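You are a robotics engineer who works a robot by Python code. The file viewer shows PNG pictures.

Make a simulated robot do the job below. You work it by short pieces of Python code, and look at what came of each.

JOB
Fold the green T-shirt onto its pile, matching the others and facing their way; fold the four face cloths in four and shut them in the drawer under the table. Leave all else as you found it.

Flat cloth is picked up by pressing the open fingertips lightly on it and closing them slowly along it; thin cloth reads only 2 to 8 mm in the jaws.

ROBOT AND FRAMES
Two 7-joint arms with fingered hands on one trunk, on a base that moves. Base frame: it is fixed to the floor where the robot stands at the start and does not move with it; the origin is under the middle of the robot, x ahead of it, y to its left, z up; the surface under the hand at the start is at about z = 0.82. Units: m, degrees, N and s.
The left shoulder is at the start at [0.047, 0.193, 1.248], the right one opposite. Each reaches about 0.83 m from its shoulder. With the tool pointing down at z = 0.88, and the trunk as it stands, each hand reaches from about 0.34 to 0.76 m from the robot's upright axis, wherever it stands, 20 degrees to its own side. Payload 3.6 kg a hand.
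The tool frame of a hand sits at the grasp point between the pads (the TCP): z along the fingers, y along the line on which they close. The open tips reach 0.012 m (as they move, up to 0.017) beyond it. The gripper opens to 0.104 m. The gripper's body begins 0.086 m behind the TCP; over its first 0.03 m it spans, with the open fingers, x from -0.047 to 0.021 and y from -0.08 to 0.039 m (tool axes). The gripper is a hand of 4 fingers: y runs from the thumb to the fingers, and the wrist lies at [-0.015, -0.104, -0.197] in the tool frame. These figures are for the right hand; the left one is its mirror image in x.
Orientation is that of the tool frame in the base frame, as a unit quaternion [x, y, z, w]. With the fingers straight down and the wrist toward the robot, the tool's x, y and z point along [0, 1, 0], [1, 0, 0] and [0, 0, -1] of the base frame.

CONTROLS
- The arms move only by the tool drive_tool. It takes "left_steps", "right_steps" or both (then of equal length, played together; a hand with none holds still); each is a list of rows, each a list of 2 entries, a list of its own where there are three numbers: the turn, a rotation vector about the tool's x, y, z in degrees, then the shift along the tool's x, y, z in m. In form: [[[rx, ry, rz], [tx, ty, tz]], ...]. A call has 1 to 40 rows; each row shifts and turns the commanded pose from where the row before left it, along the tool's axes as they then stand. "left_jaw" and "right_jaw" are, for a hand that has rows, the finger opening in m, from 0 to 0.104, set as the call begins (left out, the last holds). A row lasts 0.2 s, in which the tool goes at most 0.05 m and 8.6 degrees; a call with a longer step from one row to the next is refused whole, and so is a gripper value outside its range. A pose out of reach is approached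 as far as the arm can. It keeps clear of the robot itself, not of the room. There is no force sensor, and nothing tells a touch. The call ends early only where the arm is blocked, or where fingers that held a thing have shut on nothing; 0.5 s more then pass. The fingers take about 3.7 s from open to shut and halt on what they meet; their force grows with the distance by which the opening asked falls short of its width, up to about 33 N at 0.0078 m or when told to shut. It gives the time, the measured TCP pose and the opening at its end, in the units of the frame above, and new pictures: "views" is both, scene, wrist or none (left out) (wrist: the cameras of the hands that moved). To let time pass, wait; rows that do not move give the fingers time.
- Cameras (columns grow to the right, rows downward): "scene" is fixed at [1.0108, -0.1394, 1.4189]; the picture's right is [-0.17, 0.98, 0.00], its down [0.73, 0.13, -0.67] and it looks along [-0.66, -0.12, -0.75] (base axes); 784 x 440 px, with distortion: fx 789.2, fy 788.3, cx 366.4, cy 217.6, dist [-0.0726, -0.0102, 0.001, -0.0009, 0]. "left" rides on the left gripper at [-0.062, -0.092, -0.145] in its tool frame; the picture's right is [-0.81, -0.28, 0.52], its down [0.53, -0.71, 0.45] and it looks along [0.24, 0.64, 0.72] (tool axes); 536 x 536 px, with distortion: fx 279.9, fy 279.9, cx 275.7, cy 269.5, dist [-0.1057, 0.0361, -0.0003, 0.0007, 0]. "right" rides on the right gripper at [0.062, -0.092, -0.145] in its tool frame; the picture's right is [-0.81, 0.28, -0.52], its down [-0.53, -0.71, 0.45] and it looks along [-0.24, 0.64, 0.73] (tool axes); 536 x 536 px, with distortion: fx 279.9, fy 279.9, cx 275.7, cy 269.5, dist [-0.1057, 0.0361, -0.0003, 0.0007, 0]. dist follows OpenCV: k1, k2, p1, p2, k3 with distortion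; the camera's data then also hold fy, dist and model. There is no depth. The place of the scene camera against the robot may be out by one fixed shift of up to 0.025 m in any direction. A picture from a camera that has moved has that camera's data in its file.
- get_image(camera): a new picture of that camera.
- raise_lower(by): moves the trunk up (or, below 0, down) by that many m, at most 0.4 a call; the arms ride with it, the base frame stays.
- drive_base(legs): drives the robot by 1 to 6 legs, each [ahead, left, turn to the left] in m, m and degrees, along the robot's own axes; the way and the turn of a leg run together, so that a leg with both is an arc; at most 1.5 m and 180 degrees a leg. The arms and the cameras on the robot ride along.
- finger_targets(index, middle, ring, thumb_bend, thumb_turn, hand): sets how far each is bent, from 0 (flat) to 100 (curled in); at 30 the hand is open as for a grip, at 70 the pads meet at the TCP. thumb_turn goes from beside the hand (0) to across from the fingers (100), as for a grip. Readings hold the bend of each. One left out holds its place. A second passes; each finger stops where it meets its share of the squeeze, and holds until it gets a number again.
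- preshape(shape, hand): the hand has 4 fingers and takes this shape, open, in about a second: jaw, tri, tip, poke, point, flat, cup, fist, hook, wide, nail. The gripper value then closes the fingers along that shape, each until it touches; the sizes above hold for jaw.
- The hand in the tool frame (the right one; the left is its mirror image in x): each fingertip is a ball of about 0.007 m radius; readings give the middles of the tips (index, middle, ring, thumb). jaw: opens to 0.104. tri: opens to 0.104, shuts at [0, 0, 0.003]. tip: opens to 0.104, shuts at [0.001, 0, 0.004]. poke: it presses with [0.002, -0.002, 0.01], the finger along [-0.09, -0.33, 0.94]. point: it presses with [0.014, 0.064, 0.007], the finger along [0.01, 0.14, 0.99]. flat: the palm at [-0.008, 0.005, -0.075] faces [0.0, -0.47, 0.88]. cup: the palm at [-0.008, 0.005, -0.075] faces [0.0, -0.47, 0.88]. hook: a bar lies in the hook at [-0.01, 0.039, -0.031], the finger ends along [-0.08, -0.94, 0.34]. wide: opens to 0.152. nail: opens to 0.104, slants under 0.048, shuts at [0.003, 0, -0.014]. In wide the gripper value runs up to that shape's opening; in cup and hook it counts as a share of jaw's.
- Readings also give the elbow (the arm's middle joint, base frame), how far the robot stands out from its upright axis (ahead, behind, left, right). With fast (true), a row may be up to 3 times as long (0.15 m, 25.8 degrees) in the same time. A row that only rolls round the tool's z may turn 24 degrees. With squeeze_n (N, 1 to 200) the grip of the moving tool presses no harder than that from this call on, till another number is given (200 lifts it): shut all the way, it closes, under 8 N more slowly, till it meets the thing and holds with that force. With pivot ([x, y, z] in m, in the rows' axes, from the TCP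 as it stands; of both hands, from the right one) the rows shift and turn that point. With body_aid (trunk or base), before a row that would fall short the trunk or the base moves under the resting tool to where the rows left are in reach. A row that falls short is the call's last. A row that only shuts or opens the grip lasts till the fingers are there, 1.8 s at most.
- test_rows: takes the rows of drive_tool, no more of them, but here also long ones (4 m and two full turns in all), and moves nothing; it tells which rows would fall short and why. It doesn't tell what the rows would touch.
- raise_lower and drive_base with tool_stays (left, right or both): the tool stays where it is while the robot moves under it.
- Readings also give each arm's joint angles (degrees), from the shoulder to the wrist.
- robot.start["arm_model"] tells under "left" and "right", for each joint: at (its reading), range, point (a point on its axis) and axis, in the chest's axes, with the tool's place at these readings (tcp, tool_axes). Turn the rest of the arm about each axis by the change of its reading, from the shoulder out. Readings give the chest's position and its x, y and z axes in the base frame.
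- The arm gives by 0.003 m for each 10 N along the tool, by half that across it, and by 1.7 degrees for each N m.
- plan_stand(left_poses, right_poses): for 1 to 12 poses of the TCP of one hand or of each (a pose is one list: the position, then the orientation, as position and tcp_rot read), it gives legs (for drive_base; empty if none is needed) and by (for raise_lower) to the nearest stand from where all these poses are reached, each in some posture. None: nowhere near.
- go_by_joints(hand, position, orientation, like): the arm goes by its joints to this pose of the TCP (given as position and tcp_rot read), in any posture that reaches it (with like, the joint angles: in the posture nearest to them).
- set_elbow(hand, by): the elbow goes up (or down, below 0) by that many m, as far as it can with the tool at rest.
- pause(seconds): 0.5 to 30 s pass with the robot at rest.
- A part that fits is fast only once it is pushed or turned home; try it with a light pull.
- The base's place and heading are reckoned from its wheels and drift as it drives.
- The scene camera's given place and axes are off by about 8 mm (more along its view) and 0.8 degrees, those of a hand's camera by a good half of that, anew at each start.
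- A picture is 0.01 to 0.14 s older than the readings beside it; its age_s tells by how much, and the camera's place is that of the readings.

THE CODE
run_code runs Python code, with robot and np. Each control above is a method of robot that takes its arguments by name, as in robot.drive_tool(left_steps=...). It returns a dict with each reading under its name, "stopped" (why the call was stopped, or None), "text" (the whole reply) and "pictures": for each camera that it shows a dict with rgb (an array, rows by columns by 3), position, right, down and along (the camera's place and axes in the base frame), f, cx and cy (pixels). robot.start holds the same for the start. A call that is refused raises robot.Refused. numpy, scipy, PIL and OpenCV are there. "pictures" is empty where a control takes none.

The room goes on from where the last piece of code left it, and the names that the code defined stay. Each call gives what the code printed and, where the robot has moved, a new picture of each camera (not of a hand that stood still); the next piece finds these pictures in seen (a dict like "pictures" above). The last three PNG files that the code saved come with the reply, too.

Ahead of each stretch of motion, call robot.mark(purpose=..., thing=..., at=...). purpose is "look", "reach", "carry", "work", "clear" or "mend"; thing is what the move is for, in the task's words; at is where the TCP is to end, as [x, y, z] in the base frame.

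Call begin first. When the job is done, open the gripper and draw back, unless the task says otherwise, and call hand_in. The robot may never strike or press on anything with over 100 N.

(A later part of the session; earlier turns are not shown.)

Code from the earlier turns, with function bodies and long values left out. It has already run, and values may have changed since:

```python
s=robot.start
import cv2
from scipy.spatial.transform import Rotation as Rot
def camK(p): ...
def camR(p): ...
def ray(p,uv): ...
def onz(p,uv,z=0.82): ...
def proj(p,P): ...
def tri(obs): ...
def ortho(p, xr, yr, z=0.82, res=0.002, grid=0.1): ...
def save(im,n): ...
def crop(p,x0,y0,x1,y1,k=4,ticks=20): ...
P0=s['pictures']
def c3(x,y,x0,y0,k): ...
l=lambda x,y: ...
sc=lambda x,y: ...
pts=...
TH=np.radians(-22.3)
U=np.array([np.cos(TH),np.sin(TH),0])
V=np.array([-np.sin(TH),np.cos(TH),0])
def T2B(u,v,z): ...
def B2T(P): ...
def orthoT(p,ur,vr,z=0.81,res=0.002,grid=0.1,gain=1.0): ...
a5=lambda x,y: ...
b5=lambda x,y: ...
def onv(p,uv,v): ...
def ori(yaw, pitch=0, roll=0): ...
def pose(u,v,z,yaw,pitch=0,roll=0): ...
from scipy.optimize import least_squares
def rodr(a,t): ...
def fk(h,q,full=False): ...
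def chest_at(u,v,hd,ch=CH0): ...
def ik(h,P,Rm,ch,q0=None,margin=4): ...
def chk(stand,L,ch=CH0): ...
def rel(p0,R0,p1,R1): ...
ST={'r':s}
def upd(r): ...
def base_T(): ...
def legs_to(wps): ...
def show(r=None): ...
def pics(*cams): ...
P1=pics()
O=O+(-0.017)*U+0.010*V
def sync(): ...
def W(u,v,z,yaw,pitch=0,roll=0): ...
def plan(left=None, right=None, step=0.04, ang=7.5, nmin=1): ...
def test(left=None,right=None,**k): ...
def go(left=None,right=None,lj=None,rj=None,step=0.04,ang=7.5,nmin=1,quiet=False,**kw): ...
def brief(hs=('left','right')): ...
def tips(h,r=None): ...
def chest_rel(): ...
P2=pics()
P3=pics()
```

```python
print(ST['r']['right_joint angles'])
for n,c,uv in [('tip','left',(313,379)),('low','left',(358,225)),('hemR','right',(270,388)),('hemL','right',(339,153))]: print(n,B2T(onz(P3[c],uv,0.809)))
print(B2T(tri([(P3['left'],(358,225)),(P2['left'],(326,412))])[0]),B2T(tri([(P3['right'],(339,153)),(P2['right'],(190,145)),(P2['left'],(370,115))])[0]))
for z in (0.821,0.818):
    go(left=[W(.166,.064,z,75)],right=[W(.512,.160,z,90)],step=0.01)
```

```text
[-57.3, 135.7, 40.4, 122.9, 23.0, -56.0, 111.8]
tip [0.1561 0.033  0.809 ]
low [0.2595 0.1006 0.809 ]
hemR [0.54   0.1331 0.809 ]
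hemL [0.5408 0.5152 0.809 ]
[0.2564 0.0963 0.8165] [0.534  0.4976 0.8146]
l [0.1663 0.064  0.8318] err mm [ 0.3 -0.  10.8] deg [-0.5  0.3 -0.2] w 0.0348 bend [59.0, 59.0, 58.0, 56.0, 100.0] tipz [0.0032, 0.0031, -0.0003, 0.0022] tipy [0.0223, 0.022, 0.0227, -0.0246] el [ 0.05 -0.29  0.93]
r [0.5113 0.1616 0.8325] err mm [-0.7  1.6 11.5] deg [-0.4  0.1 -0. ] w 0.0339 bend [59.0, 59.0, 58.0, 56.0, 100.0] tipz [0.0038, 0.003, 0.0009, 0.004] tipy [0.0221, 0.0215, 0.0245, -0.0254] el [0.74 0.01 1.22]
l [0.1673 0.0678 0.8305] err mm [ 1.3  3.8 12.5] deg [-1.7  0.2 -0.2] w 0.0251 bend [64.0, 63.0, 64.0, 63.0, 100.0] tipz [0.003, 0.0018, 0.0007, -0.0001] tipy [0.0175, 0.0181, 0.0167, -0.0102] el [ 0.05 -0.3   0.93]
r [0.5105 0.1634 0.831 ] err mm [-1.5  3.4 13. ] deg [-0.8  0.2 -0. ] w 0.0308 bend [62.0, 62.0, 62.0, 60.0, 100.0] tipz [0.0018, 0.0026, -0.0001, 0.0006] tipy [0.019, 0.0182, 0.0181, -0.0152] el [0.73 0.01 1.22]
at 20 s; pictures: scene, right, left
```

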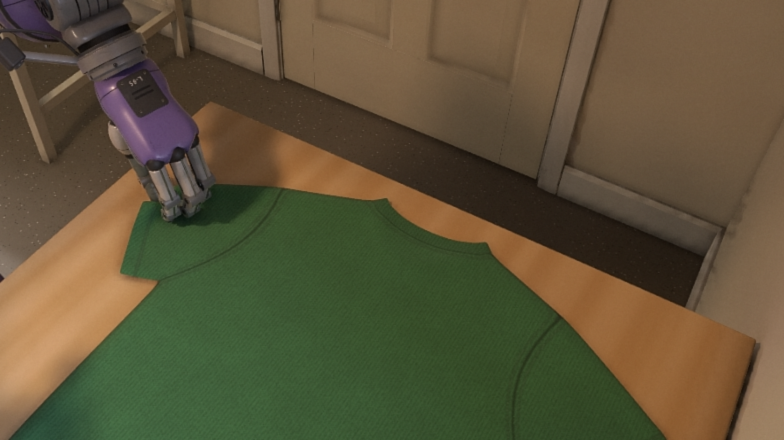

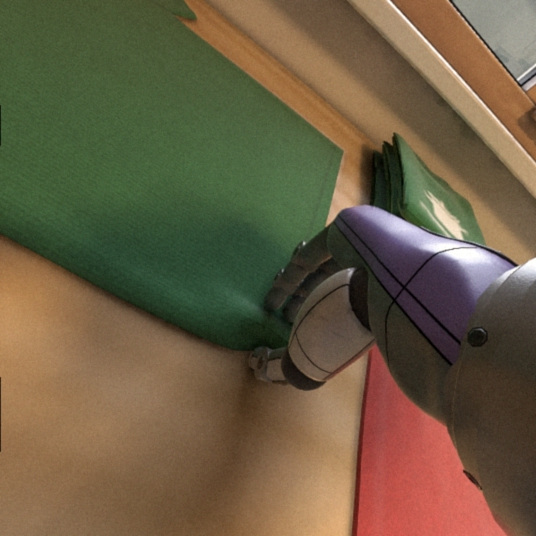

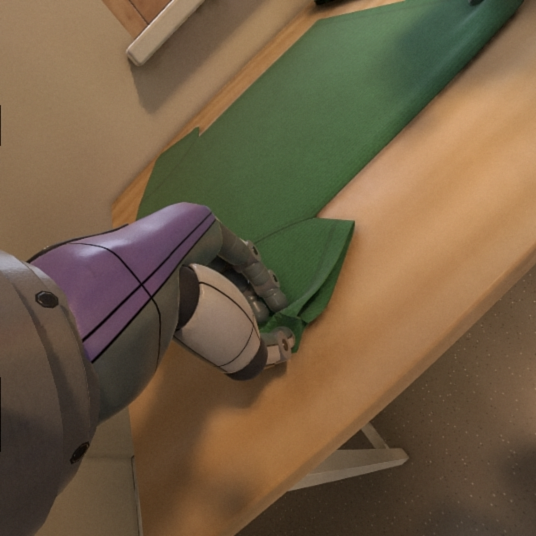

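```python
robot.mark(purpose='work',thing='green T-shirt',at=list(T2B(0.166,0.064,0.829)))
go(left=[W(.166,.066,.829,75)]*7,right=[W(.512,.162,.829,90)]*7,lj=0,rj=0,step=0.02)
P4=pics()
save(np.hstack([crop(P4['left'],200,220,380,400,4),crop(P4['right'],170,240,350,420,4)]),'a')
```

```text
l [0.1656 0.0661 0.8324] err mm [-0.4  0.1  3.4] deg [-0.2  0.2 -0.1] w 0.004 bend [69.0, 70.0, 71.0, 70.0, 100.0] tipz [0.0045, 0.003, 0.0008, -0.0011] tipy [0.0091, 0.0087, 0.0042, -0.0008] el [ 0.05 -0.29  0.93]
r [0.5112 0.1628 0.8328] err mm [-0.8  0.8  3.8] deg [-0.4 -0.  -0. ] w 0.0044 bend [68.0, 70.0, 71.0, 70.0, 100.0] tipz [0.0049, 0.0028, 0.0, -0.0017] tipy [0.0099, 0.0073, 0.0042, 0.0021] el [0.74 0.01 1.22]
at 22 s; pictures: scene, right, left, a.png
```

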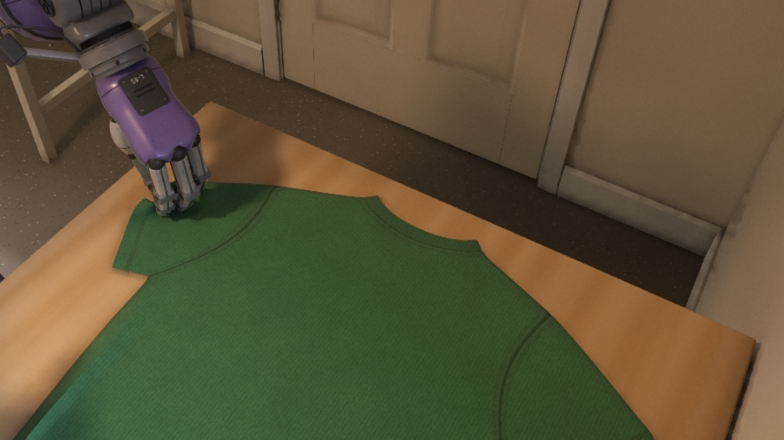

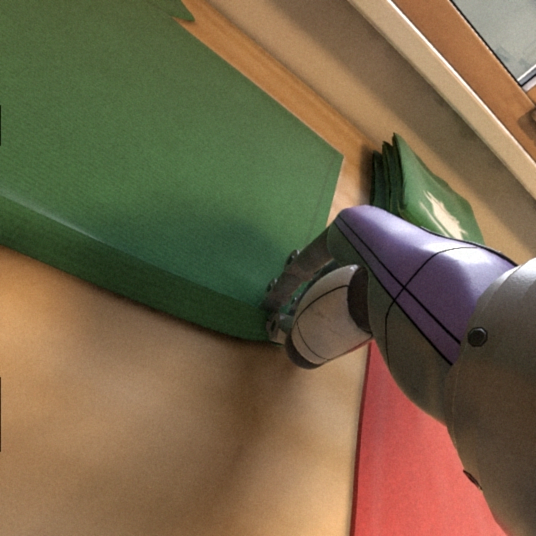

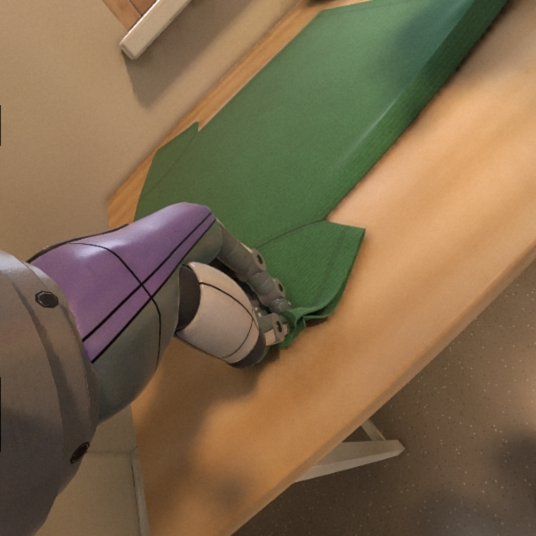

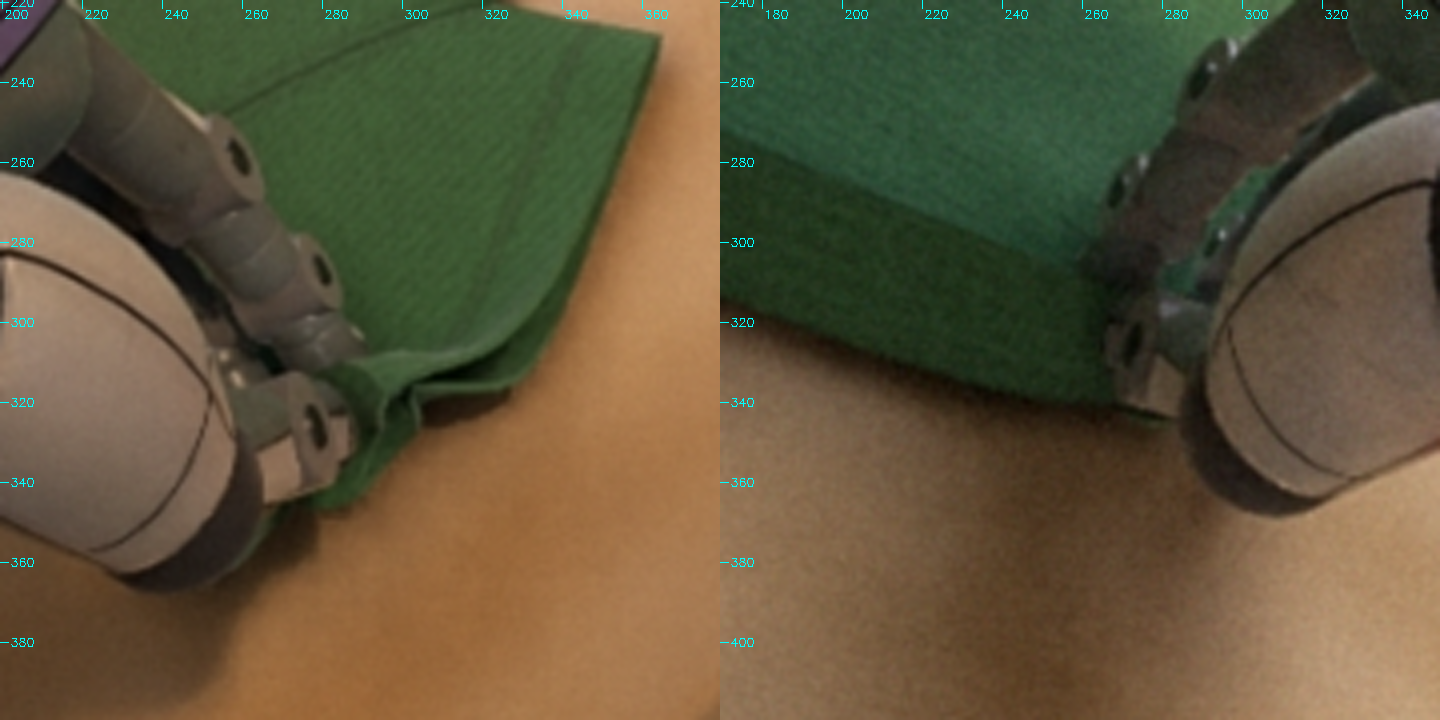

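```python
def sheet(items,k=8,rad=14,cols=8):
    T=[]
    for name,p,uv in items:
        x,y=uv; M=np.array([[k,0,-(x-rad)*k],[0,k,-(y-rad)*k]],float)
        im=cv2.warpAffine(p['rgb'],M,(2*rad*k,2*rad*k),flags=cv2.INTER_CUBIC)
        c=rad*k; cv2.drawMarker(im,(c,c),(255,0,255),cv2.MARKER_CROSS,10,1); cv2.putText(im,name,(2,12),0,0.45,(255,255,0),1);cv2.putText(im,'%.1f %.1f'%(x,y),(2,2*c-4),0,0.45,(255,255,0),1); T.append(im)
    while len(T)%cols: T.append(np.zeros_like(T[0]))
    return np.vstack([np.hstack(T[i:i+cols]) for i in range(0,len(T),cols)])
PP=[P0,P1,P2,P3]
OB=[]
for k_,(a,b,c) in pts.items():
    if k_ in('slvL_up','slvL_low','slvR_up'): continue
    for cam,u in zip(('right','left','scene'),(a,b,c)):
        if u is not None: OB.append([k_,0,cam,u])
OB+=[['hemR',1,'right',(171,182)],['hemR',1,'left',(423,129)],['hemL',1,'right',(245,115)],['hemL',1,'left',(329,72)],['red0',1,'right',(174,247)],['red0',1,'left',(533,129)],['redc',1,'right',(237,169)],['redc',1,'left',(408,77)],
['hemR',2,'right',(48,278)],['hemL',2,'right',(190,145)],['hemL',2,'left',(370,115)],['redc',2,'right',(163,234)],['redc',2,'left',(506,141)],['red0',2,'right',(35,395)],
['slvR_low',3,'left',(358,225)],['hemL',3,'right',(339,153)],['hemL',3,'left',(315,17)],['pitR',3,'left',(319,221)],['pitL',3,'left',(198,134)],['pitL',3,'right',(178,22)],['pitL',2,'right',(58,50)],['pitL',1,'right',(150,40)],['pitL',1,'left',(230,148)],['tabR',1,'left',(172,372)],['tabL',3,'left',(111,205)],['tabL',1,'left',(167,178)]]
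save(sheet([('%s %d%s'%(n,i,c[0]),PP[i][c],u) for n,i,c,u in OB],k=6,rad=14,cols=10),'a')
```

```text
at 22 s; pictures: a.png
```

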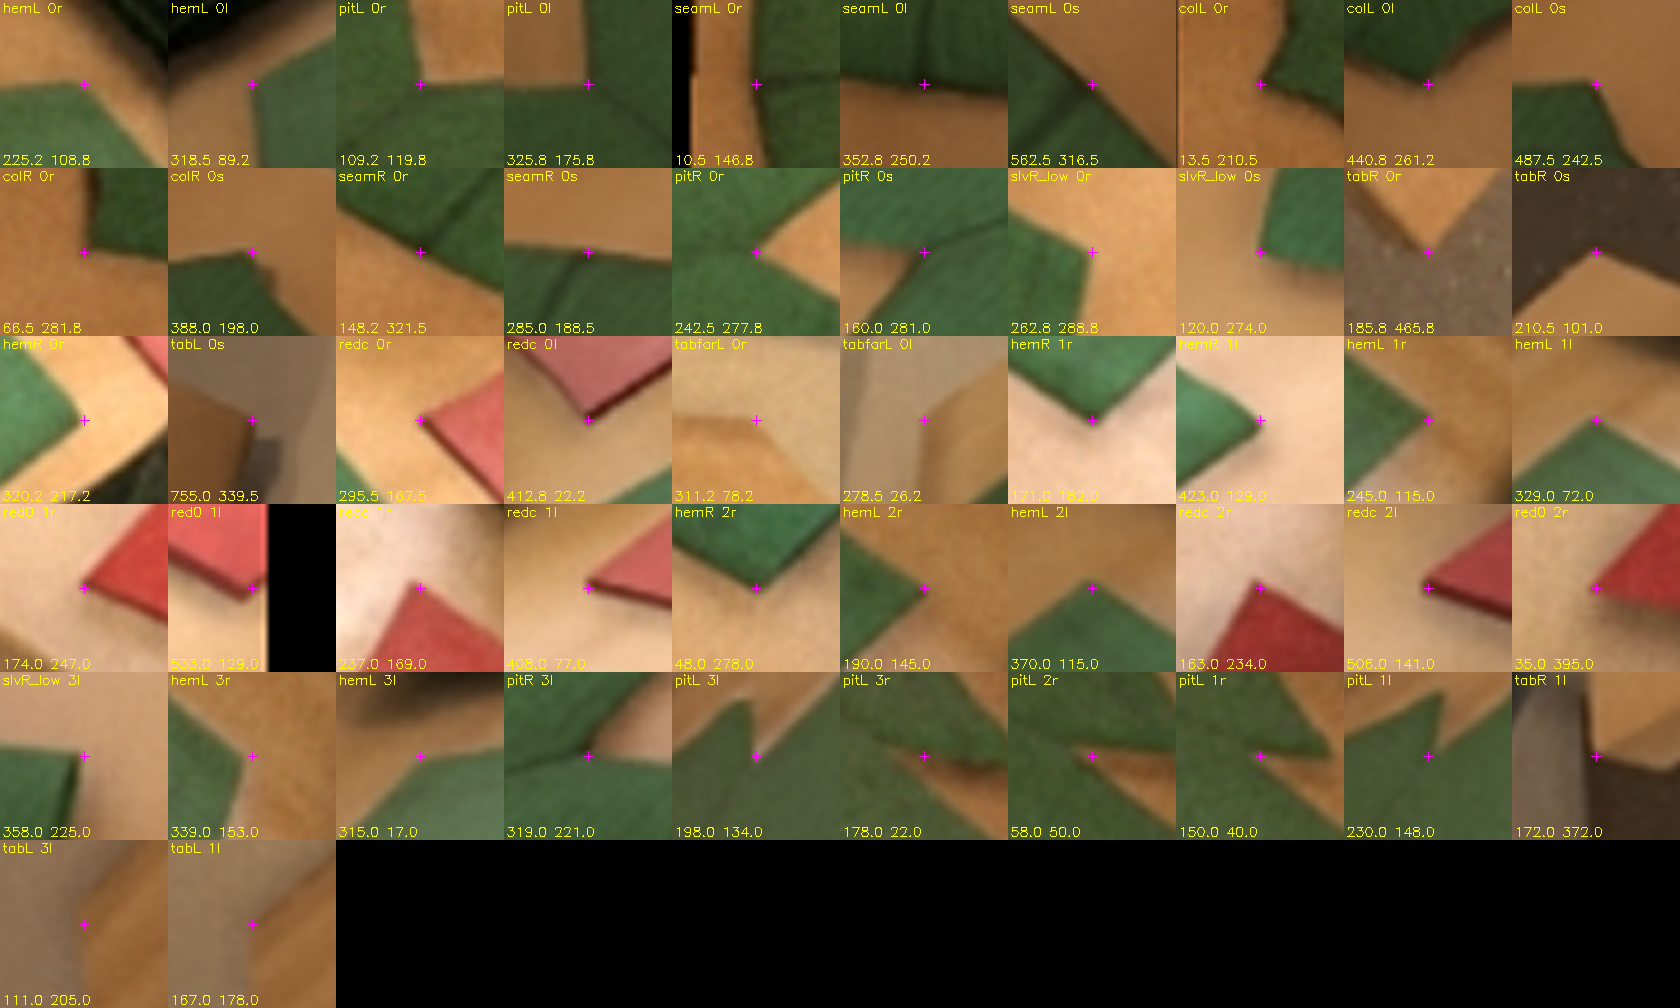

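```python
fix={('hemL',3,'right'):(337.8,152.7),('slvR_low',3,'left'):(357,224.5),('pitR',3,'left'):(318.7,220.3),('hemL',2,'left'):(369,113.7),('hemL',2,'right'):(190.5,144.3),('hemR',1,'left'):(423.5,130),('hemR',1,'right'):(171,181),('redc',1,'right'):(236,167.6),('redc',2,'right'):(162.3,232.8),('redc',2,'left'):(505,140),('redc',1,'left'):(407.5,76),('red0',1,'right'):(174,246),('red0',1,'left'):(532,129.3),('hemR',2,'right'):(48.5,277),('redc',0,'left'):(412.8,21),('pitL',1,'left'):(230.5,147),('tabR',0,'right'):(186,464.5)}
OB2=[[n,i,c,fix.get((n,i,c),u)] for n,i,c,u in OB if (n,i,c) not in [('pitL',3,'right'),('pitL',2,'right'),('pitL',1,'right'),('tabR',1,'left'),('tabfarL',0,'left')]]
names=sorted({o[0] for o in OB2})
def adj(p,d,drift=None):
    R=camR(p); q=dict(p); R2=Rot.from_rotvec(d[3:]).as_matrix()@R; pos=np.array(p['position'])+R.T@d[:3]
    if drift is not None:
        Rz=Rot.from_euler('z',drift[2]).as_matrix(); c=np.array([0.7,-0.3,0]); pos=Rz@(pos-c)+c+[drift[0],drift[1],0]; R2=R2@Rz.T
    q['position']=pos;q['right'],q['down'],q['along']=R2;return q
X0=np.array([onz(PP[[o for o in OB2 if o[0]==n][0][1]][[o for o in OB2 if o[0]==n][0][2]],[o for o in OB2 if o[0]==n][0][3],0.815) for n in names])
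def unpack(x): return {'left':x[:6],'right':x[6:12],'scene':x[12:18]},{0:None,1:x[18:21],2:x[21:24],3:x[21:24]},x[24],x[25:].reshape(-1,3)
def res(x):
    c,dr,z0,X=unpack(x);R=[]
    for n,i,cam,u in OB2: R+=list((proj(adj(PP[i][cam],c[cam],dr[i]),X[names.index(n)])[0]-u)/0.7)
    for cam in('left','right'): R+=list(c[cam][:3]/[0.003,0.003,0.005])+list(c[cam][3:]/0.006)
    R+=list(c['scene'][:3]/0.015)+list(c['scene'][3:]/0.01)
    R+=list((x[18:21]-x[21:24])/[0.005,0.005,0.005])
    for n,P in zip(names,X): R.append((P[2]-z0-(0 if n.startswith('tab') else 0.003))/(0.005 if n=='slvR_low' else 0.0015))
    return np.array(R)
x0=np.r_[np.zeros(24),0.815,X0.ravel()]
sol=least_squares(res,x0,loss='soft_l1',x_scale=0.01);c,dr,z0,X=unpack(sol.x)
print({k:(np.round(v[:3]*1e3,1),np.round(np.degrees(v[3:]),2)) for k,v in c.items()},dr,z0,np.sqrt(np.mean(res(sol.x)[:2*len(OB2)]**2))*.7)
J=sol.jac;print('sd z0',np.sqrt(np.linalg.inv(J.T@J)[24,24]))
for n,P in zip(names,X):print(n,P)
CAL=c
ims=[]
for h in('left','right'):
  for PX,rr in ((P0,s),):
    Pt=np.array(rr[h+'_position'])+Rot.from_quat(rr[h+'_tcp_rot']).apply(rr[h+'_fingertips'])
    x0_,y0_=(220,210) if h=='left' else (200,210)
    im=crop(PX[h],x0_,y0_,x0_+140,y0_+240,4)
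    for col,pp in(((255,0,0),PX[h]),((0,255,0),adj(PX[h],c[h]))):
        for uv,P in zip(proj(pp,Pt),Pt): cv2.circle(im,(int((uv[0]-x0_+.5)*4),int((uv[1]-y0_+.5)*4)),int(4*280*0.007/np.linalg.norm(P-pp['position'])),col,1)
    ims.append(im)
save(np.hstack(ims),'a')
```

```text
{'left': (array([ 0.3,  0.2, -3.9]), array([ 0.24, -0.  ,  0.02])), 'right': (array([-1.7,  0.7, -3.2]), array([-0.31,  0.26,  0.17])), 'scene': (array([ 7.1, -9.6, 24.1]), array([-0.21, -0.25,  0.4 ]))} {0: None, 1: array([0.004 , 0.0028, 0.0054]), 2: array([0.0036, 0.003 , 0.0045]), 3: array([0.0036, 0.003 , 0.0045])} 0.81525134308364 0.4441571816480451
sd z0 0.004046281839581795
colL [ 0.4741 -0.1028  0.818 ]
colR [ 0.4314 -0.2086  0.817 ]
hemL [ 0.9838 -0.1709  0.8185]
hemR [ 0.8519 -0.5054  0.8189]
pitL [ 0.712  -0.06    0.8183]
pitR [ 0.5786 -0.4017  0.8185]
red0 [ 0.8789 -0.633   0.8184]
redc [ 0.9684 -0.3974  0.8184]
seamL [ 0.551  -0.0288  0.8189]
seamR [ 0.4389 -0.3158  0.818 ]
slvR_low [ 0.5794 -0.44    0.8217]
tabL [0.5415 0.1482 0.8136]
tabR [ 0.3144 -0.4369  0.8156]
tabfarL [ 1.653  -0.2835  0.8153]
at 22 s; pictures: a.png
```

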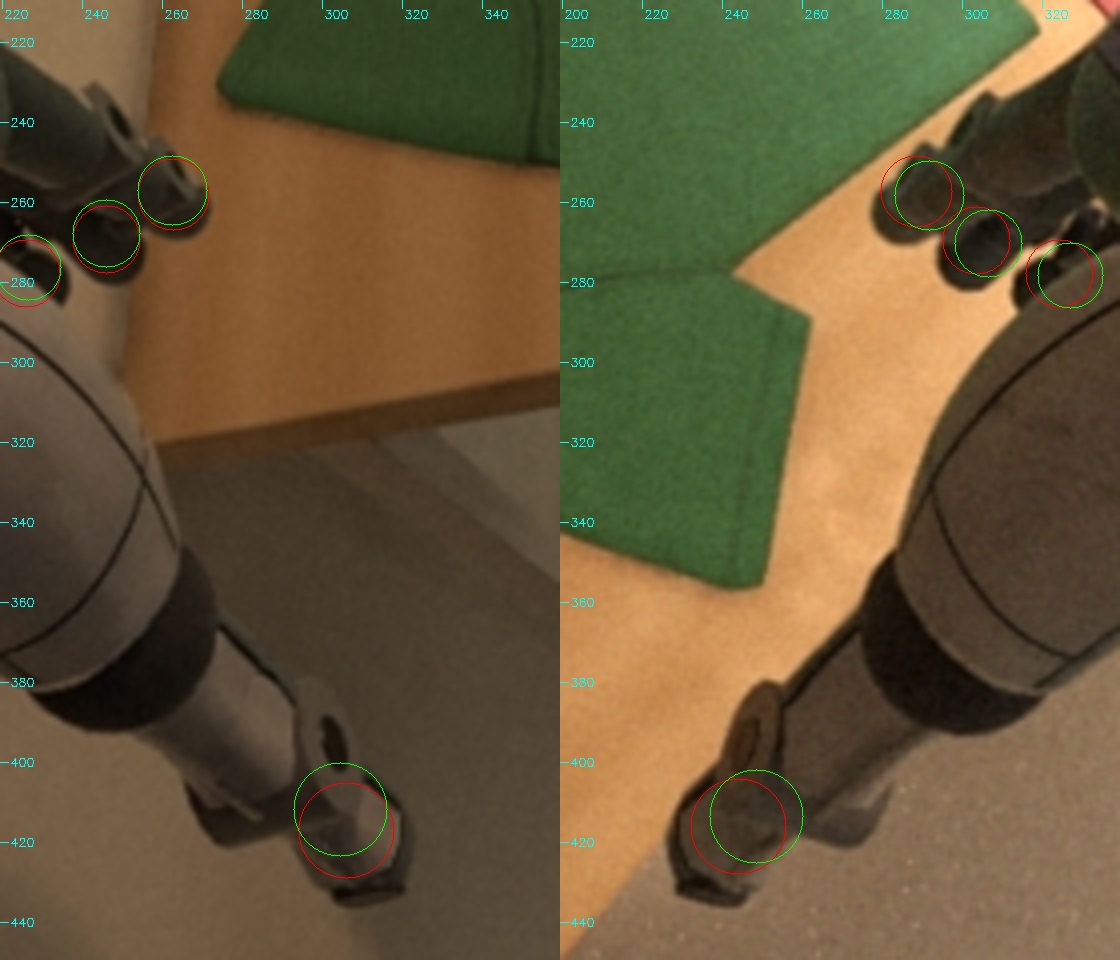

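```python
def toolcam(h):
    p=dict(P0[h]);R=Rot.from_quat(s[h+'_tcp_rot']).as_matrix();t=np.array(s[h+'_position'])
    p['position']=R.T@(p['position']-t)
    for k in('right','down','along'):p[k]=R.T@p[k]
    return p
TC={h:toolcam(h) for h in('left','right')}
HF=[((302.5,395),(246,395),0.145),((249,240),(300.5,241),0.2),((312,432),(237,431),0.16),((263,260.5),(286,261.5),0.22)]
H0=np.array([TC['right']['position']+ray(TC['right'],b)[0]*d for a,b,d in HF])
def res2(x):
    R=list(res(x[:-12]));c,dr,z0,X=unpack(x[:-12]);Hh=x[-12:].reshape(4,3)
    for (a,b,d),P,Pn in zip(HF,Hh,H0):
        R+=list((proj(adj(TC['right'],c['right']),P)[0]-b)/1.0)+list((proj(adj(TC['left'],c['left']),P*[-1,1,1])[0]-a)/1.0)+list((P-Pn)/0.02)
    R+=list((Hh[3]-[0.0063,0.0579,0.004])/[0.001,0.0015,0.002]); R.append((z0-0.817)/0.002)
    return np.array(R)
sol2=least_squares(res2,np.r_[sol.x,H0.ravel()],loss='soft_l1',x_scale=0.01);c,dr,z0,X=unpack(sol2.x[:-12])
print({k:(np.round(v[:3]*1e3,1),np.round(np.degrees(v[3:]),2)) for k,v in c.items()},dr,z0,np.sqrt(np.mean(res(sol2.x[:-12])[:2*len(OB2)]**2))*.7)
CAL=c;Xn=dict(zip(names,X))
# table frame in the true (start) base frame
d=Xn['tabL']-Xn['tabR'];print('edge angle',np.degrees(np.arctan2(d[1],d[0]))-90,np.linalg.norm(d))
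d=Xn['hemL']-Xn['pitL'];print(np.degrees(np.arctan2(d[1],d[0])));d=Xn['hemR']-Xn['pitR'];print(np.degrees(np.arctan2(d[1],d[0])))
```

```text
{'left': (array([ 0.6, -1. , -4.3]), array([ 0.11, -0.03,  0.03])), 'right': (array([ 0.6, -0.2, -4.9]), array([-0.19,  0.19,  0.17])), 'scene': (array([  5.4, -10.2,  21.4]), array([-0.24, -0.26,  0.32]))} {0: None, 1: array([0.0024, 0.0006, 0.005 ]), 2: array([0.0026, 0.0012, 0.0038]), 3: array([0.0026, 0.0012, 0.0038])} 0.8168382104678054 0.46314119143199606
edge angle -21.312929829098977 0.6289272397401856
-22.26134499384959
-20.794431499810447
at 22 s; pictures: none, as the robot has not moved
```

```python
ZT=0.817
TH0=np.radians(-21.5);O0=np.r_[Xn['tabR'][:2],0]
def setframe(o,th):
    global O,TH,U,V
    O=np.array([o[0],o[1],0.]);TH=th;U=np.array([np.cos(TH),np.sin(TH),0]);V=np.array([-np.sin(TH),np.cos(TH),0])
d=dr[2];cc=np.array([0.7,-0.3,0]);setframe(Rot.from_euler('z',-d[2]).apply(O0-cc-[d[0],d[1],0])+cc,TH0-d[2])
def fixcam(c,p):
    q=adj(p,CAL[c])
    if c=='scene':
        Rz=Rot.from_euler('z',TH-TH0);q['position']=Rz.apply(q['position']-O0)+O
        for k in('right','down','along'):q[k]=Rz.apply(q[k])
    return q
def pics(*cams): return {c:fixcam(c,robot.get_image(camera=c)['pictures'][c]) for c in (cams or ('left','right','scene'))}
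def tops(P,ur,vr,z=0.82,res=0.001,cams=('left','right','scene'),name='o',grid=0.05,gain=1.15): save(np.hstack([orthoT(P[k],ur,vr,z=z,res=res,grid=grid,gain=gain) for k in cams]),name)
def at(P,c,uv,z=0.82): return B2T(onz(P[c],uv,z))
Q=pics();tops(Q,(-0.02,0.62),(0,0.65),res=0.0011)
for n,P in Xn.items(): dd=Rot.from_euler('z',-TH0).apply(P-O0);print(n,dd)
brief()
```

```text
colL [0.0268 0.3703 0.8196]
colR [0.0257 0.256  0.8186]
hemL [0.5267 0.4931 0.8203]
hemR [0.5259 0.1331 0.8206]
pitL [0.233  0.497  0.8197]
pitR [0.2336 0.1295 0.82  ]
red0 [0.5976 0.0241 0.8199]
redc [0.5949 0.2765 0.82  ]
seamL [0.0714 0.4673 0.8204]
seamR [0.0719 0.1587 0.8197]
slvR_low [0.2483 0.0941 0.8232]
tabL [-0.0021  0.6289  0.815 ]
tabR [0.     0.     0.8172]
tabfarL [1.1894 0.6317 0.8168]
l [0.1562 0.0714 0.8324] err mm [-0.4  0.1  3.4] deg [-0.2  0.2 -0.1] w 0.004 bend [69.0, 70.0, 71.0, 70.0, 100.0] tipz [0.0045, 0.003, 0.0008, -0.0011] tipy [0.0091, 0.0087, 0.0042, -0.0008] el [ 0.04 -0.28  0.93]
r [0.5027 0.1646 0.8328] err mm [-0.8  0.9  3.8] deg [-0.4 -0.  -0. ] w 0.0044 bend [68.0, 70.0, 71.0, 70.0, 100.0] tipz [0.0049, 0.0028, 0.0, -0.0017] tipy [0.0099, 0.0073, 0.0042, 0.0021] el [0.73 0.01 1.22]
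at 22 s; pictures: o.png
```

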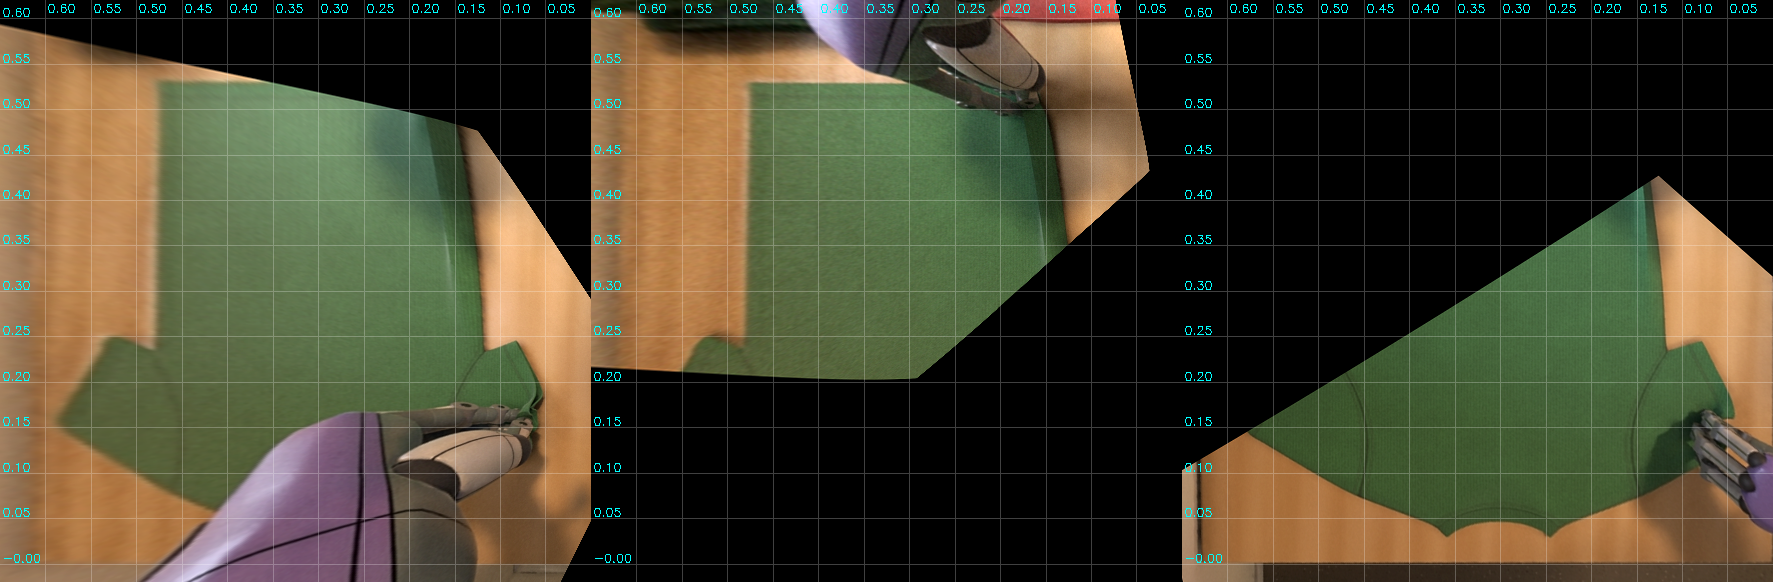

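```python
def arc(a,b,h,n,o0,o1,skew=0):
    a=np.array(a,float);b=np.array(b,float);o0=np.array(o0,float);o1=np.array(o1,float);L=[]
    for i in range(1,n+1):
        t=i/n;f=(1-np.cos(np.pi*t))/2;p=a+(b-a)*f;p[2]+=h*np.sin(np.pi*t);L.append(W(*p,*(o0+(o1-o0)*t)))
    return L
Lw=arc((.156,.0714,.833),(.156,.335,.853),.105,14,(74,0),(95,-25))
Rw=arc((.5027,.1646,.833),(.505,.248,.851),.042,14,(89,0),(90,-35))
test(left=Lw,right=Rw)
```

```text
14 rows: right hand would fall short: row 13, 14 (row 13: joint 1, 2 at its end (1 is at the shoulder); short by 0.005 m and 1.0 degrees; another posture of the arm reaches the last pose; with body_aid the robot looks for a place from which the rows are in reach)
left fingertips at the last pose, as now bent (base frame): [[0.588, -0.181, 0.845], [0.573, -0.177, 0.847], [0.555, -0.174, 0.851], [0.58, -0.186, 0.854]]
right fingertips at the last pose, as now bent (base frame): [[0.868, -0.387, 0.842], [0.886, -0.396, 0.845], [0.898, -0.402, 0.849], [0.874, -0.393, 0.852]]
at 22 s; pictures: scene
```

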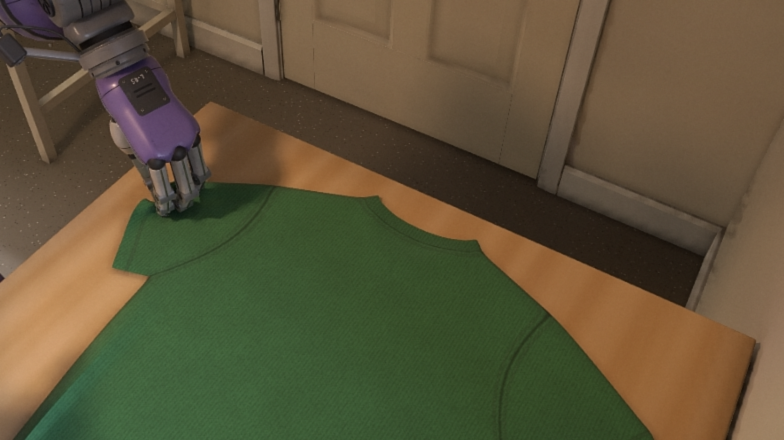

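```python
robot.mark(purpose='work',thing='green T-shirt',at=list(Lw[-1][0]))
go(left=Lw[:6],right=Rw[:6])
r=upd(robot.set_elbow(hand='right',by=-0.2));show();brief()
test(left=Lw[6:],right=Rw[6:])
```

```text
l [0.1565 0.1731 0.943 ] err mm [ 0.5 -0.8 -0.1] deg [ 0.   0.3 -0. ] w 0.0002 bend [68.0, 70.0, 71.0, 71.0, 100.0] tipz [0.0045, 0.0034, 0.0003, 0.0] tipy [0.0091, 0.0061, 0.0022, -0.0006] el [ 0.06 -0.08  0.95]
r [0.5039 0.197  0.881 ] err mm [0.3 0.  0.1] deg [-0.1 -0.2  0.2] w 0.0 bend [67.0, 70.0, 71.0, 74.0, 100.0] tipz [0.0057, 0.0046, 0.0001, -0.0011] tipy [0.0107, 0.0071, 0.0005, 0.0034] el [0.7  0.02 1.28]
stopped: None t 25.0 base [ 0.328 -0.287 89.519] out [0.55, 0.26, 0.33, 0.48] trunk [-0.447, 0.089] chest [ 0.3295 -0.2494  1.2262] pitch 23.5
  left [0.1565 0.1741 0.9436] w 0.0002 q [46.9, 14.6, -8.4, 121.5, 18.3, -114.9, 11.5] el [ 0.064 -0.082  0.951]
  right [0.5042 0.1974 0.8819] w 0.0 q [-65.8, 132.2, 66.7, 108.4, 60.6, -59.6, 71.9] el [ 0.738 -0.006  1.209]
l [0.1565 0.1741 0.9436] err mm [0.5 0.2 0.5] deg [ 0.   0.3 -0. ] w 0.0002 bend [68.0, 70.0, 71.0, 71.0, 100.0] tipz [0.0045, 0.0034, 0.0003, 0.0] tipy [0.0091, 0.0061, 0.0022, -0.0006] el [ 0.06 -0.08  0.95]
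r [0.5042 0.1974 0.8819] err mm [0.6 0.3 1. ] deg [0.1 0.1 0.2] w 0.0 bend [67.0, 70.0, 71.0, 74.0, 100.0] tipz [0.0057, 0.0046, 0.0001, -0.0011] tipy [0.0107, 0.0071, 0.0005, 0.0034] el [ 0.74 -0.01  1.21]
8 rows: right hand would fall short: row 7, 8 (row 7: joint 1, 2 at its end (1 is at the shoulder); short by 0.005 m and 1.0 degrees; another posture of the arm reaches the last pose; with body_aid the robot looks for a place from which the rows are in reach)
left fingertips at the last pose, as now bent (base frame): [[0.588, -0.181, 0.845], [0.57, -0.179, 0.847], [0.554, -0.176, 0.852], [0.581, -0.186, 0.853]]
right fingertips at the last pose, as now bent (base frame): [[0.867, -0.387, 0.842], [0.885, -0.397, 0.844], [0.897, -0.404, 0.851], [0.874, -0.393, 0.851]]
at 25 s; pictures: scene, right, left
```

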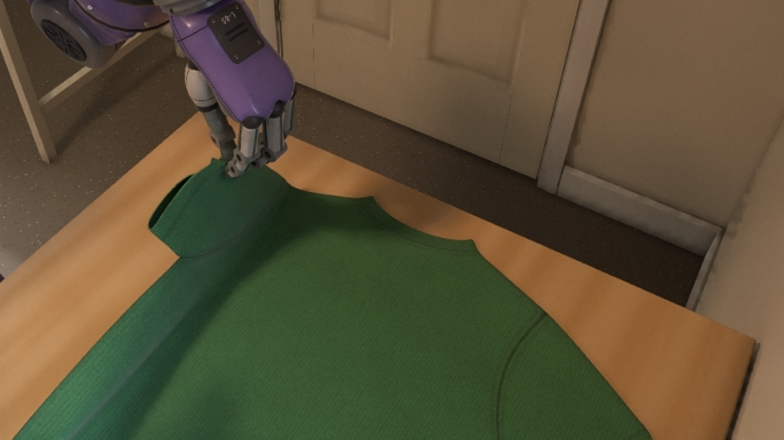

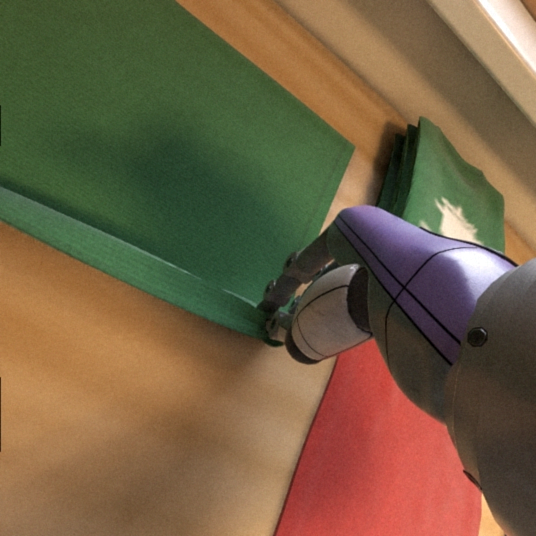

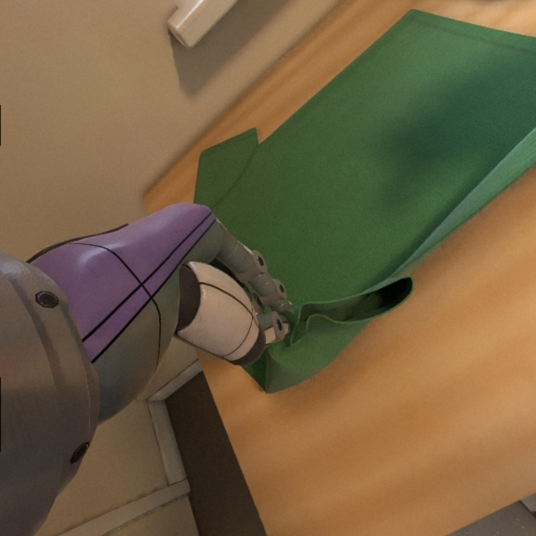

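```python
Rw=arc((.5027,.1646,.833),(.505,.250,.853),.044,14,(89,0),(90,-29))
test(left=Lw[6:],right=Rw[6:])
go(left=Lw[6:],right=Rw[6:])
Q=pics();tops(Q,(-0.02,0.62),(0.05,0.65),res=0.0011,z=0.825)
```

```text
8 rows: every row is in reach
left fingertips at the last pose, as now bent (base frame): [[0.588, -0.181, 0.845], [0.57, -0.179, 0.847], [0.554, -0.176, 0.852], [0.581, -0.186, 0.853]]
right fingertips at the last pose, as now bent (base frame): [[0.868, -0.384, 0.844], [0.886, -0.394, 0.847], [0.898, -0.402, 0.853], [0.875, -0.391, 0.853]]
l [0.1562 0.3347 0.8528] err mm [ 0.2 -0.3 -0.2] deg [-0.  -0.2 -0.1] w 0.0 bend [67.0, 73.0, 71.0, 73.0, 100.0] tipz [0.0054, 0.0006, 0.0, -0.001] tipy [0.0106, -0.0004, 0.0009, 0.0013] el [0.1  0.04 1.06]
r [0.5064 0.2491 0.8548] err mm [ 1.4 -0.9  1.8] deg [-0.5 -0.   0.2] w 0.0 bend [67.0, 70.0, 71.0, 74.0, 100.0] tipz [0.0057, 0.0046, 0.0001, -0.0021] tipy [0.0107, 0.0071, 0.0005, 0.0027] el [0.67 0.04 1.2 ]
at 27 s; pictures: scene, right, left, o.png
```

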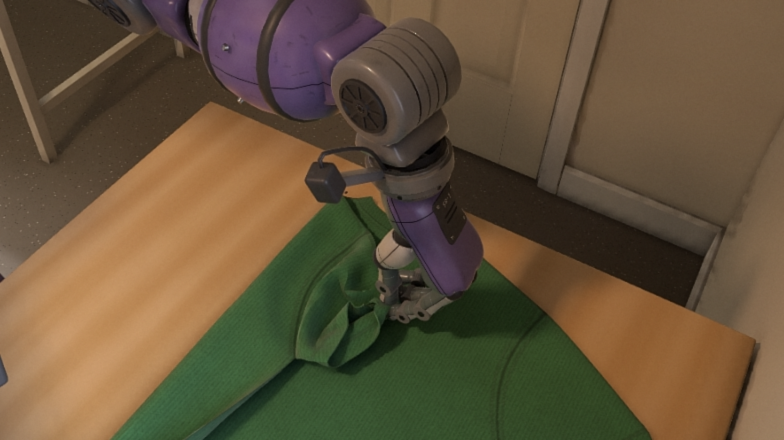

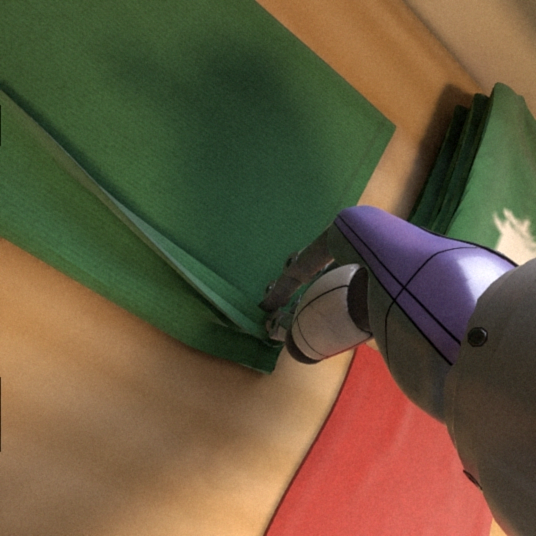

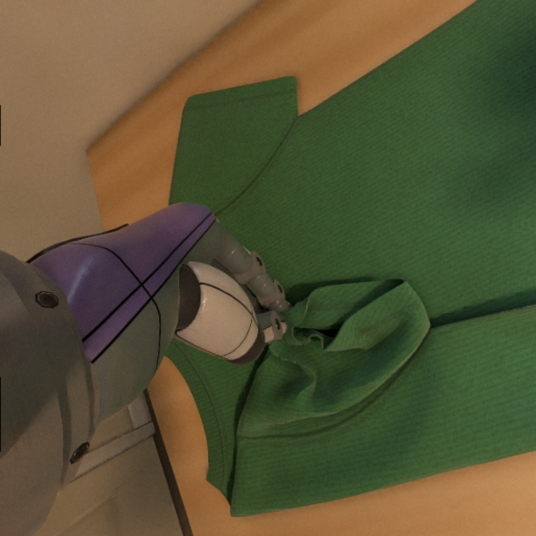

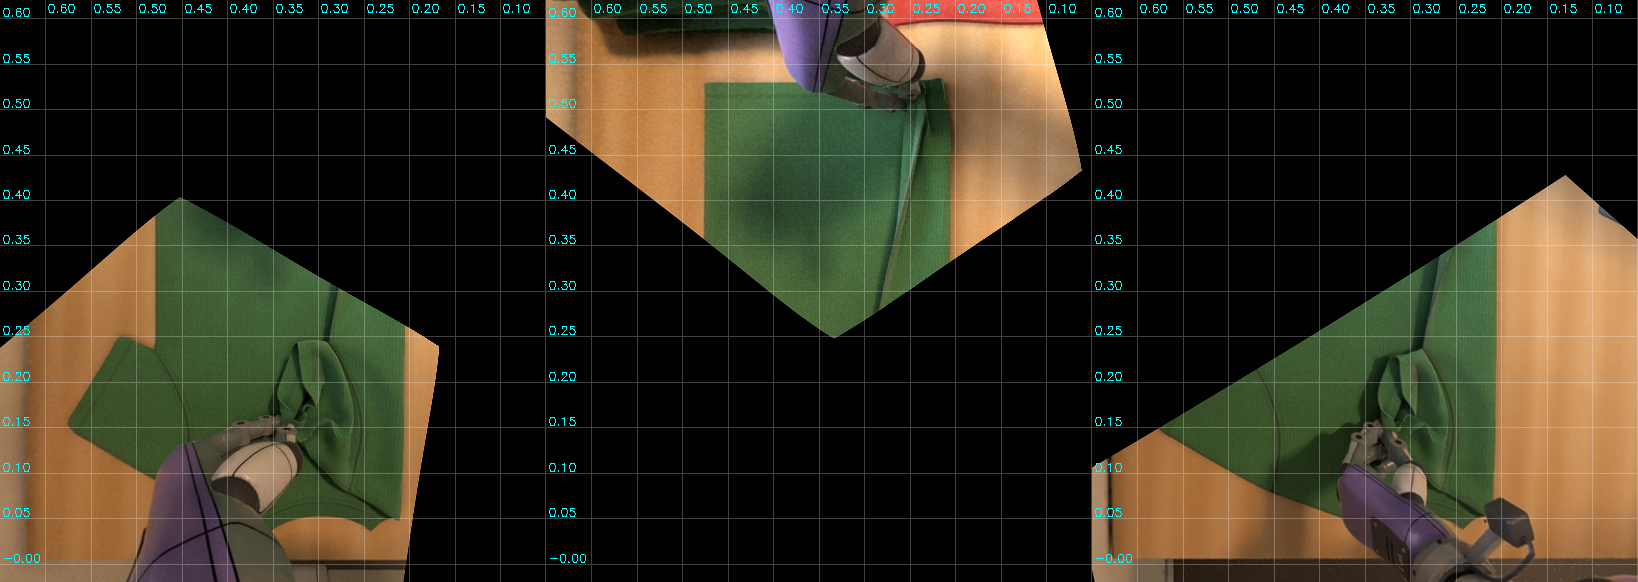

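```python
robot.mark(purpose='work',thing='green T-shirt',at=list(T2B(.154,.365,.848)))
go(left=[W(.154,.365,.848,95,-25)],right=[W(.505,.258,.850,90,-27)],step=0.012)
Q=pics();tops(Q,(-0.02,0.62),(0.05,0.65),res=0.0011,z=0.825)
```

```text
l [0.1549 0.3546 0.8494] err mm [  0.9 -10.4   1.4] deg [ 0.1 -0.2  0. ] w 0.0 bend [67.0, 73.0, 71.0, 73.0, 100.0] tipz [0.0054, 0.0007, 0.0, -0.0014] tipy [0.0106, -0.0003, 0.0009, 0.0014] el [0.11 0.05 1.08]
r [0.5067 0.2508 0.8536] err mm [ 1.7 -7.2  3.6] deg [1.1 0.3 0.1] w 0.0 bend [67.0, 70.0, 71.0, 74.0, 100.0] tipz [0.0057, 0.0046, 0.0001, -0.0021] tipy [0.0107, 0.0071, 0.0005, 0.0027] el [0.67 0.04 1.2 ]
at 28 s; pictures: scene, left, o.png
```

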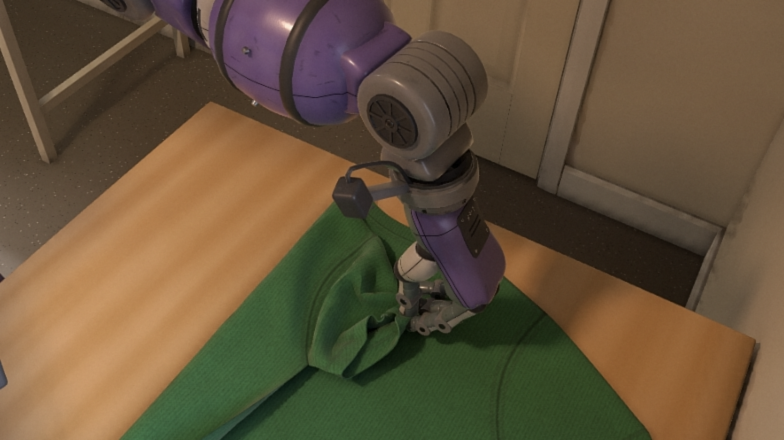

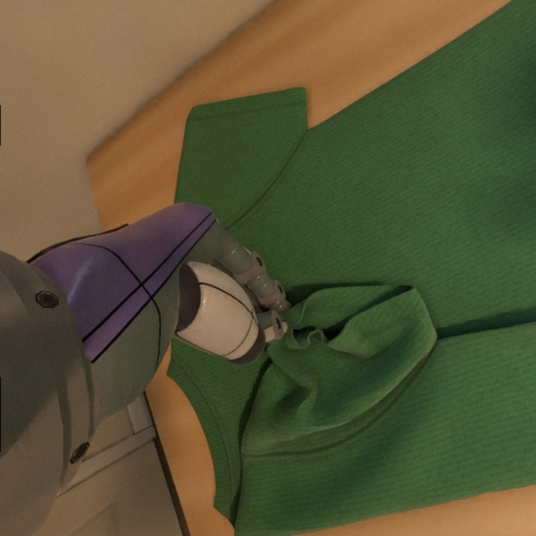

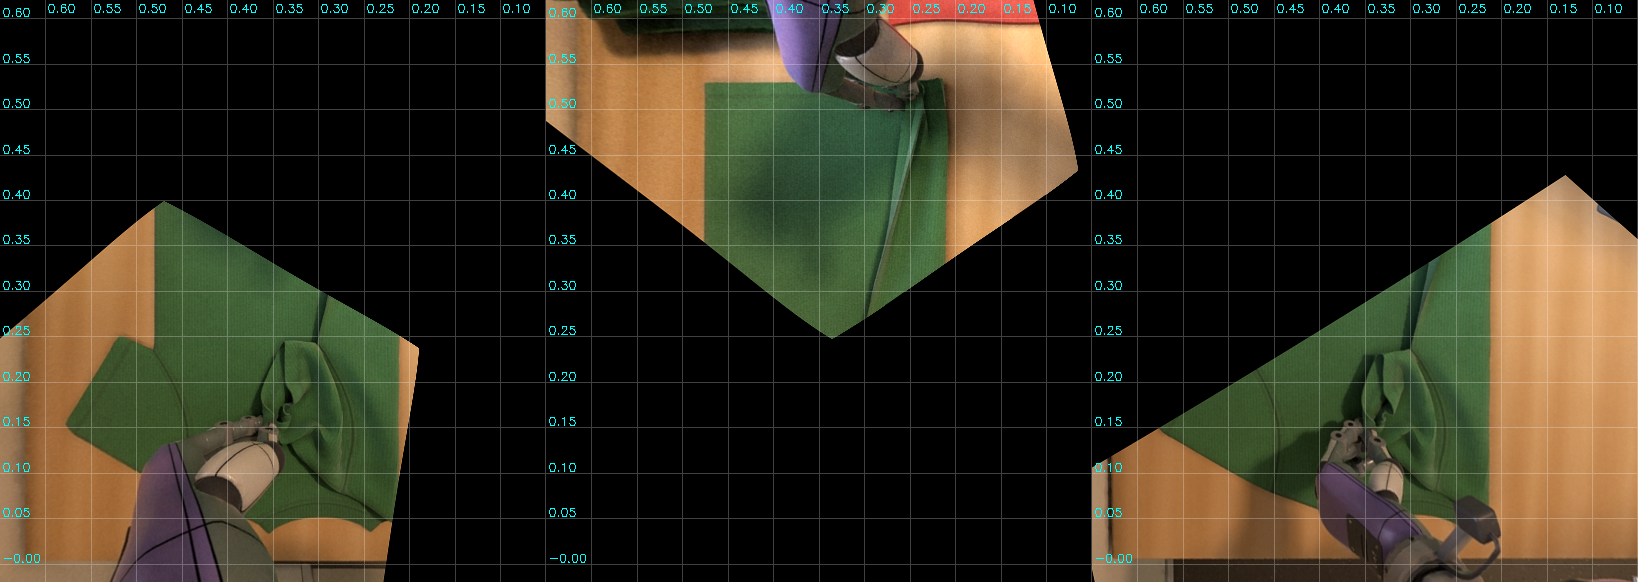

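```python
print(ST['r']['text'][:300])
_go=go
def go(left=None,right=None,**k):
    r=_go(left,right,**k)
    t=r['text']
    if not t.startswith('time_s'): print('TEXT:',t[:t.find('time_s')]); 
    if 'short' in t: print('SHORT:',[l for l in t.split('\n') if 'short' in l]); sync()
    return r
sync()
robot.mark(purpose='clear',thing='green T-shirt',at=list(T2B(.155,.375,.93)))
Lw=[W(.155,.355,.850+dz,95,-25) for dz in (0,.002,.004,.007,.010,.014,.02)]+[W(.155,.375,.93,90,-10)]
Rw=[W(.507,.251,.854+dz,90,-27) for dz in (0,.002,.004,.007,.010,.014,.02)]+[W(.507,.275,.93,90,-10)]
test(left=Lw,right=Rw,step=0.025)
```

```text
time_s: 28.3
left_position: [0.586, -0.1664, 0.8494]
left_tcp_rot: [0.142, 0.966, -0.215, -0.03]
left_gripper_width: 0.0
left_shape: jaw
left_bend: [67.0, 73.0, 71.0, 73.0, 100.0]
left_fingertips: [[-0.0053, 0.0106, 0.0054], [0.0092, -0.0003, 0.0007], [0.0269, 0.0009, 0.0], [-0.0008, 0.0014, -0.0014
10 rows: every row is in reach
left fingertips at the last pose, as now bent (base frame): [[0.603, -0.141, 0.923], [0.585, -0.144, 0.929], [0.569, -0.137, 0.93], [0.595, -0.147, 0.93]]
right fingertips at the last pose, as now bent (base frame): [[0.879, -0.359, 0.923], [0.898, -0.369, 0.925], [0.909, -0.379, 0.93], [0.886, -0.368, 0.932]]
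at 28 s; pictures: scene
```

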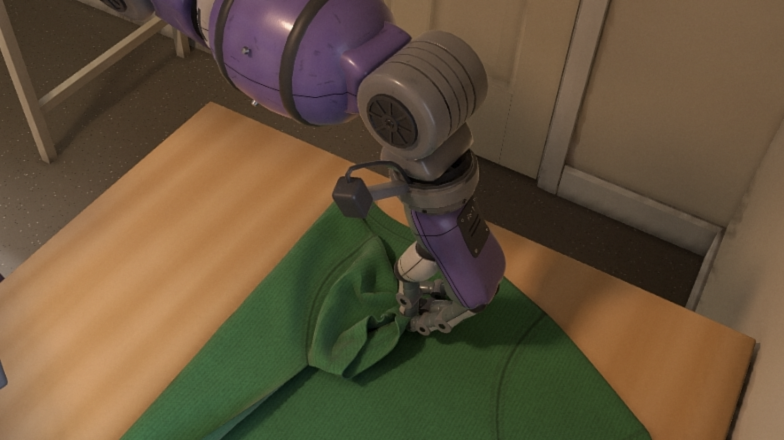

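```python
print(ST['r']['text'][-500:])
go(left=Lw,right=Rw,lj=0.04,rj=0.04,step=0.025)
Q=pics();tops(Q,(-0.02,0.62),(0.05,0.65),res=0.0011,z=0.825)
```

```text
as far as the arm can: row 2 (row 2: joint 1, 2 at its end (1 is at the shoulder); short by 0.005 m and 0.0 degrees)
left joints allow a turn about the tool's z of: [20.0, -30.0]
right joints allow a turn about the tool's z of: [0.0, -30.0]
trunk travel left (down, up): [-0.447, 0.089]
robot x, y, heading: [0.5097, -0.8268, 67.8]
stands out: [0.72, 0.26, 0.28, 0.42]
chest position: [0.5246, -0.7917, 1.2251]
chest axes: [[0.3479, 0.8477, -0.4004], [-0.9251, 0.3796, 0.0], [0.152, 0.3704, 0.9163]]
l [0.1552 0.3754 0.9305] err mm [0.2 0.4 0.5] deg [-0.1  0.4  0. ] w 0.0411 bend [55.0, 55.0, 55.0, 54.0, 100.0] tipz [0.0036, 0.0042, 0.0003, 0.0029] tipy [0.0267, 0.0271, 0.0274, -0.028] el [0.08 0.04 1.06]
r [0.5066 0.2749 0.9306] err mm [-0.4 -0.1  0.6] deg [-0.1 -0.3 -0.2] w 0.0409 bend [54.0, 54.0, 55.0, 54.0, 100.0] tipz [0.0048, 0.0047, -0.0004, 0.0039] tipy [0.0271, 0.028, 0.0264, -0.0285] el [0.71 0.02 1.25]
at 31 s; pictures: scene, right, left, o.png
```

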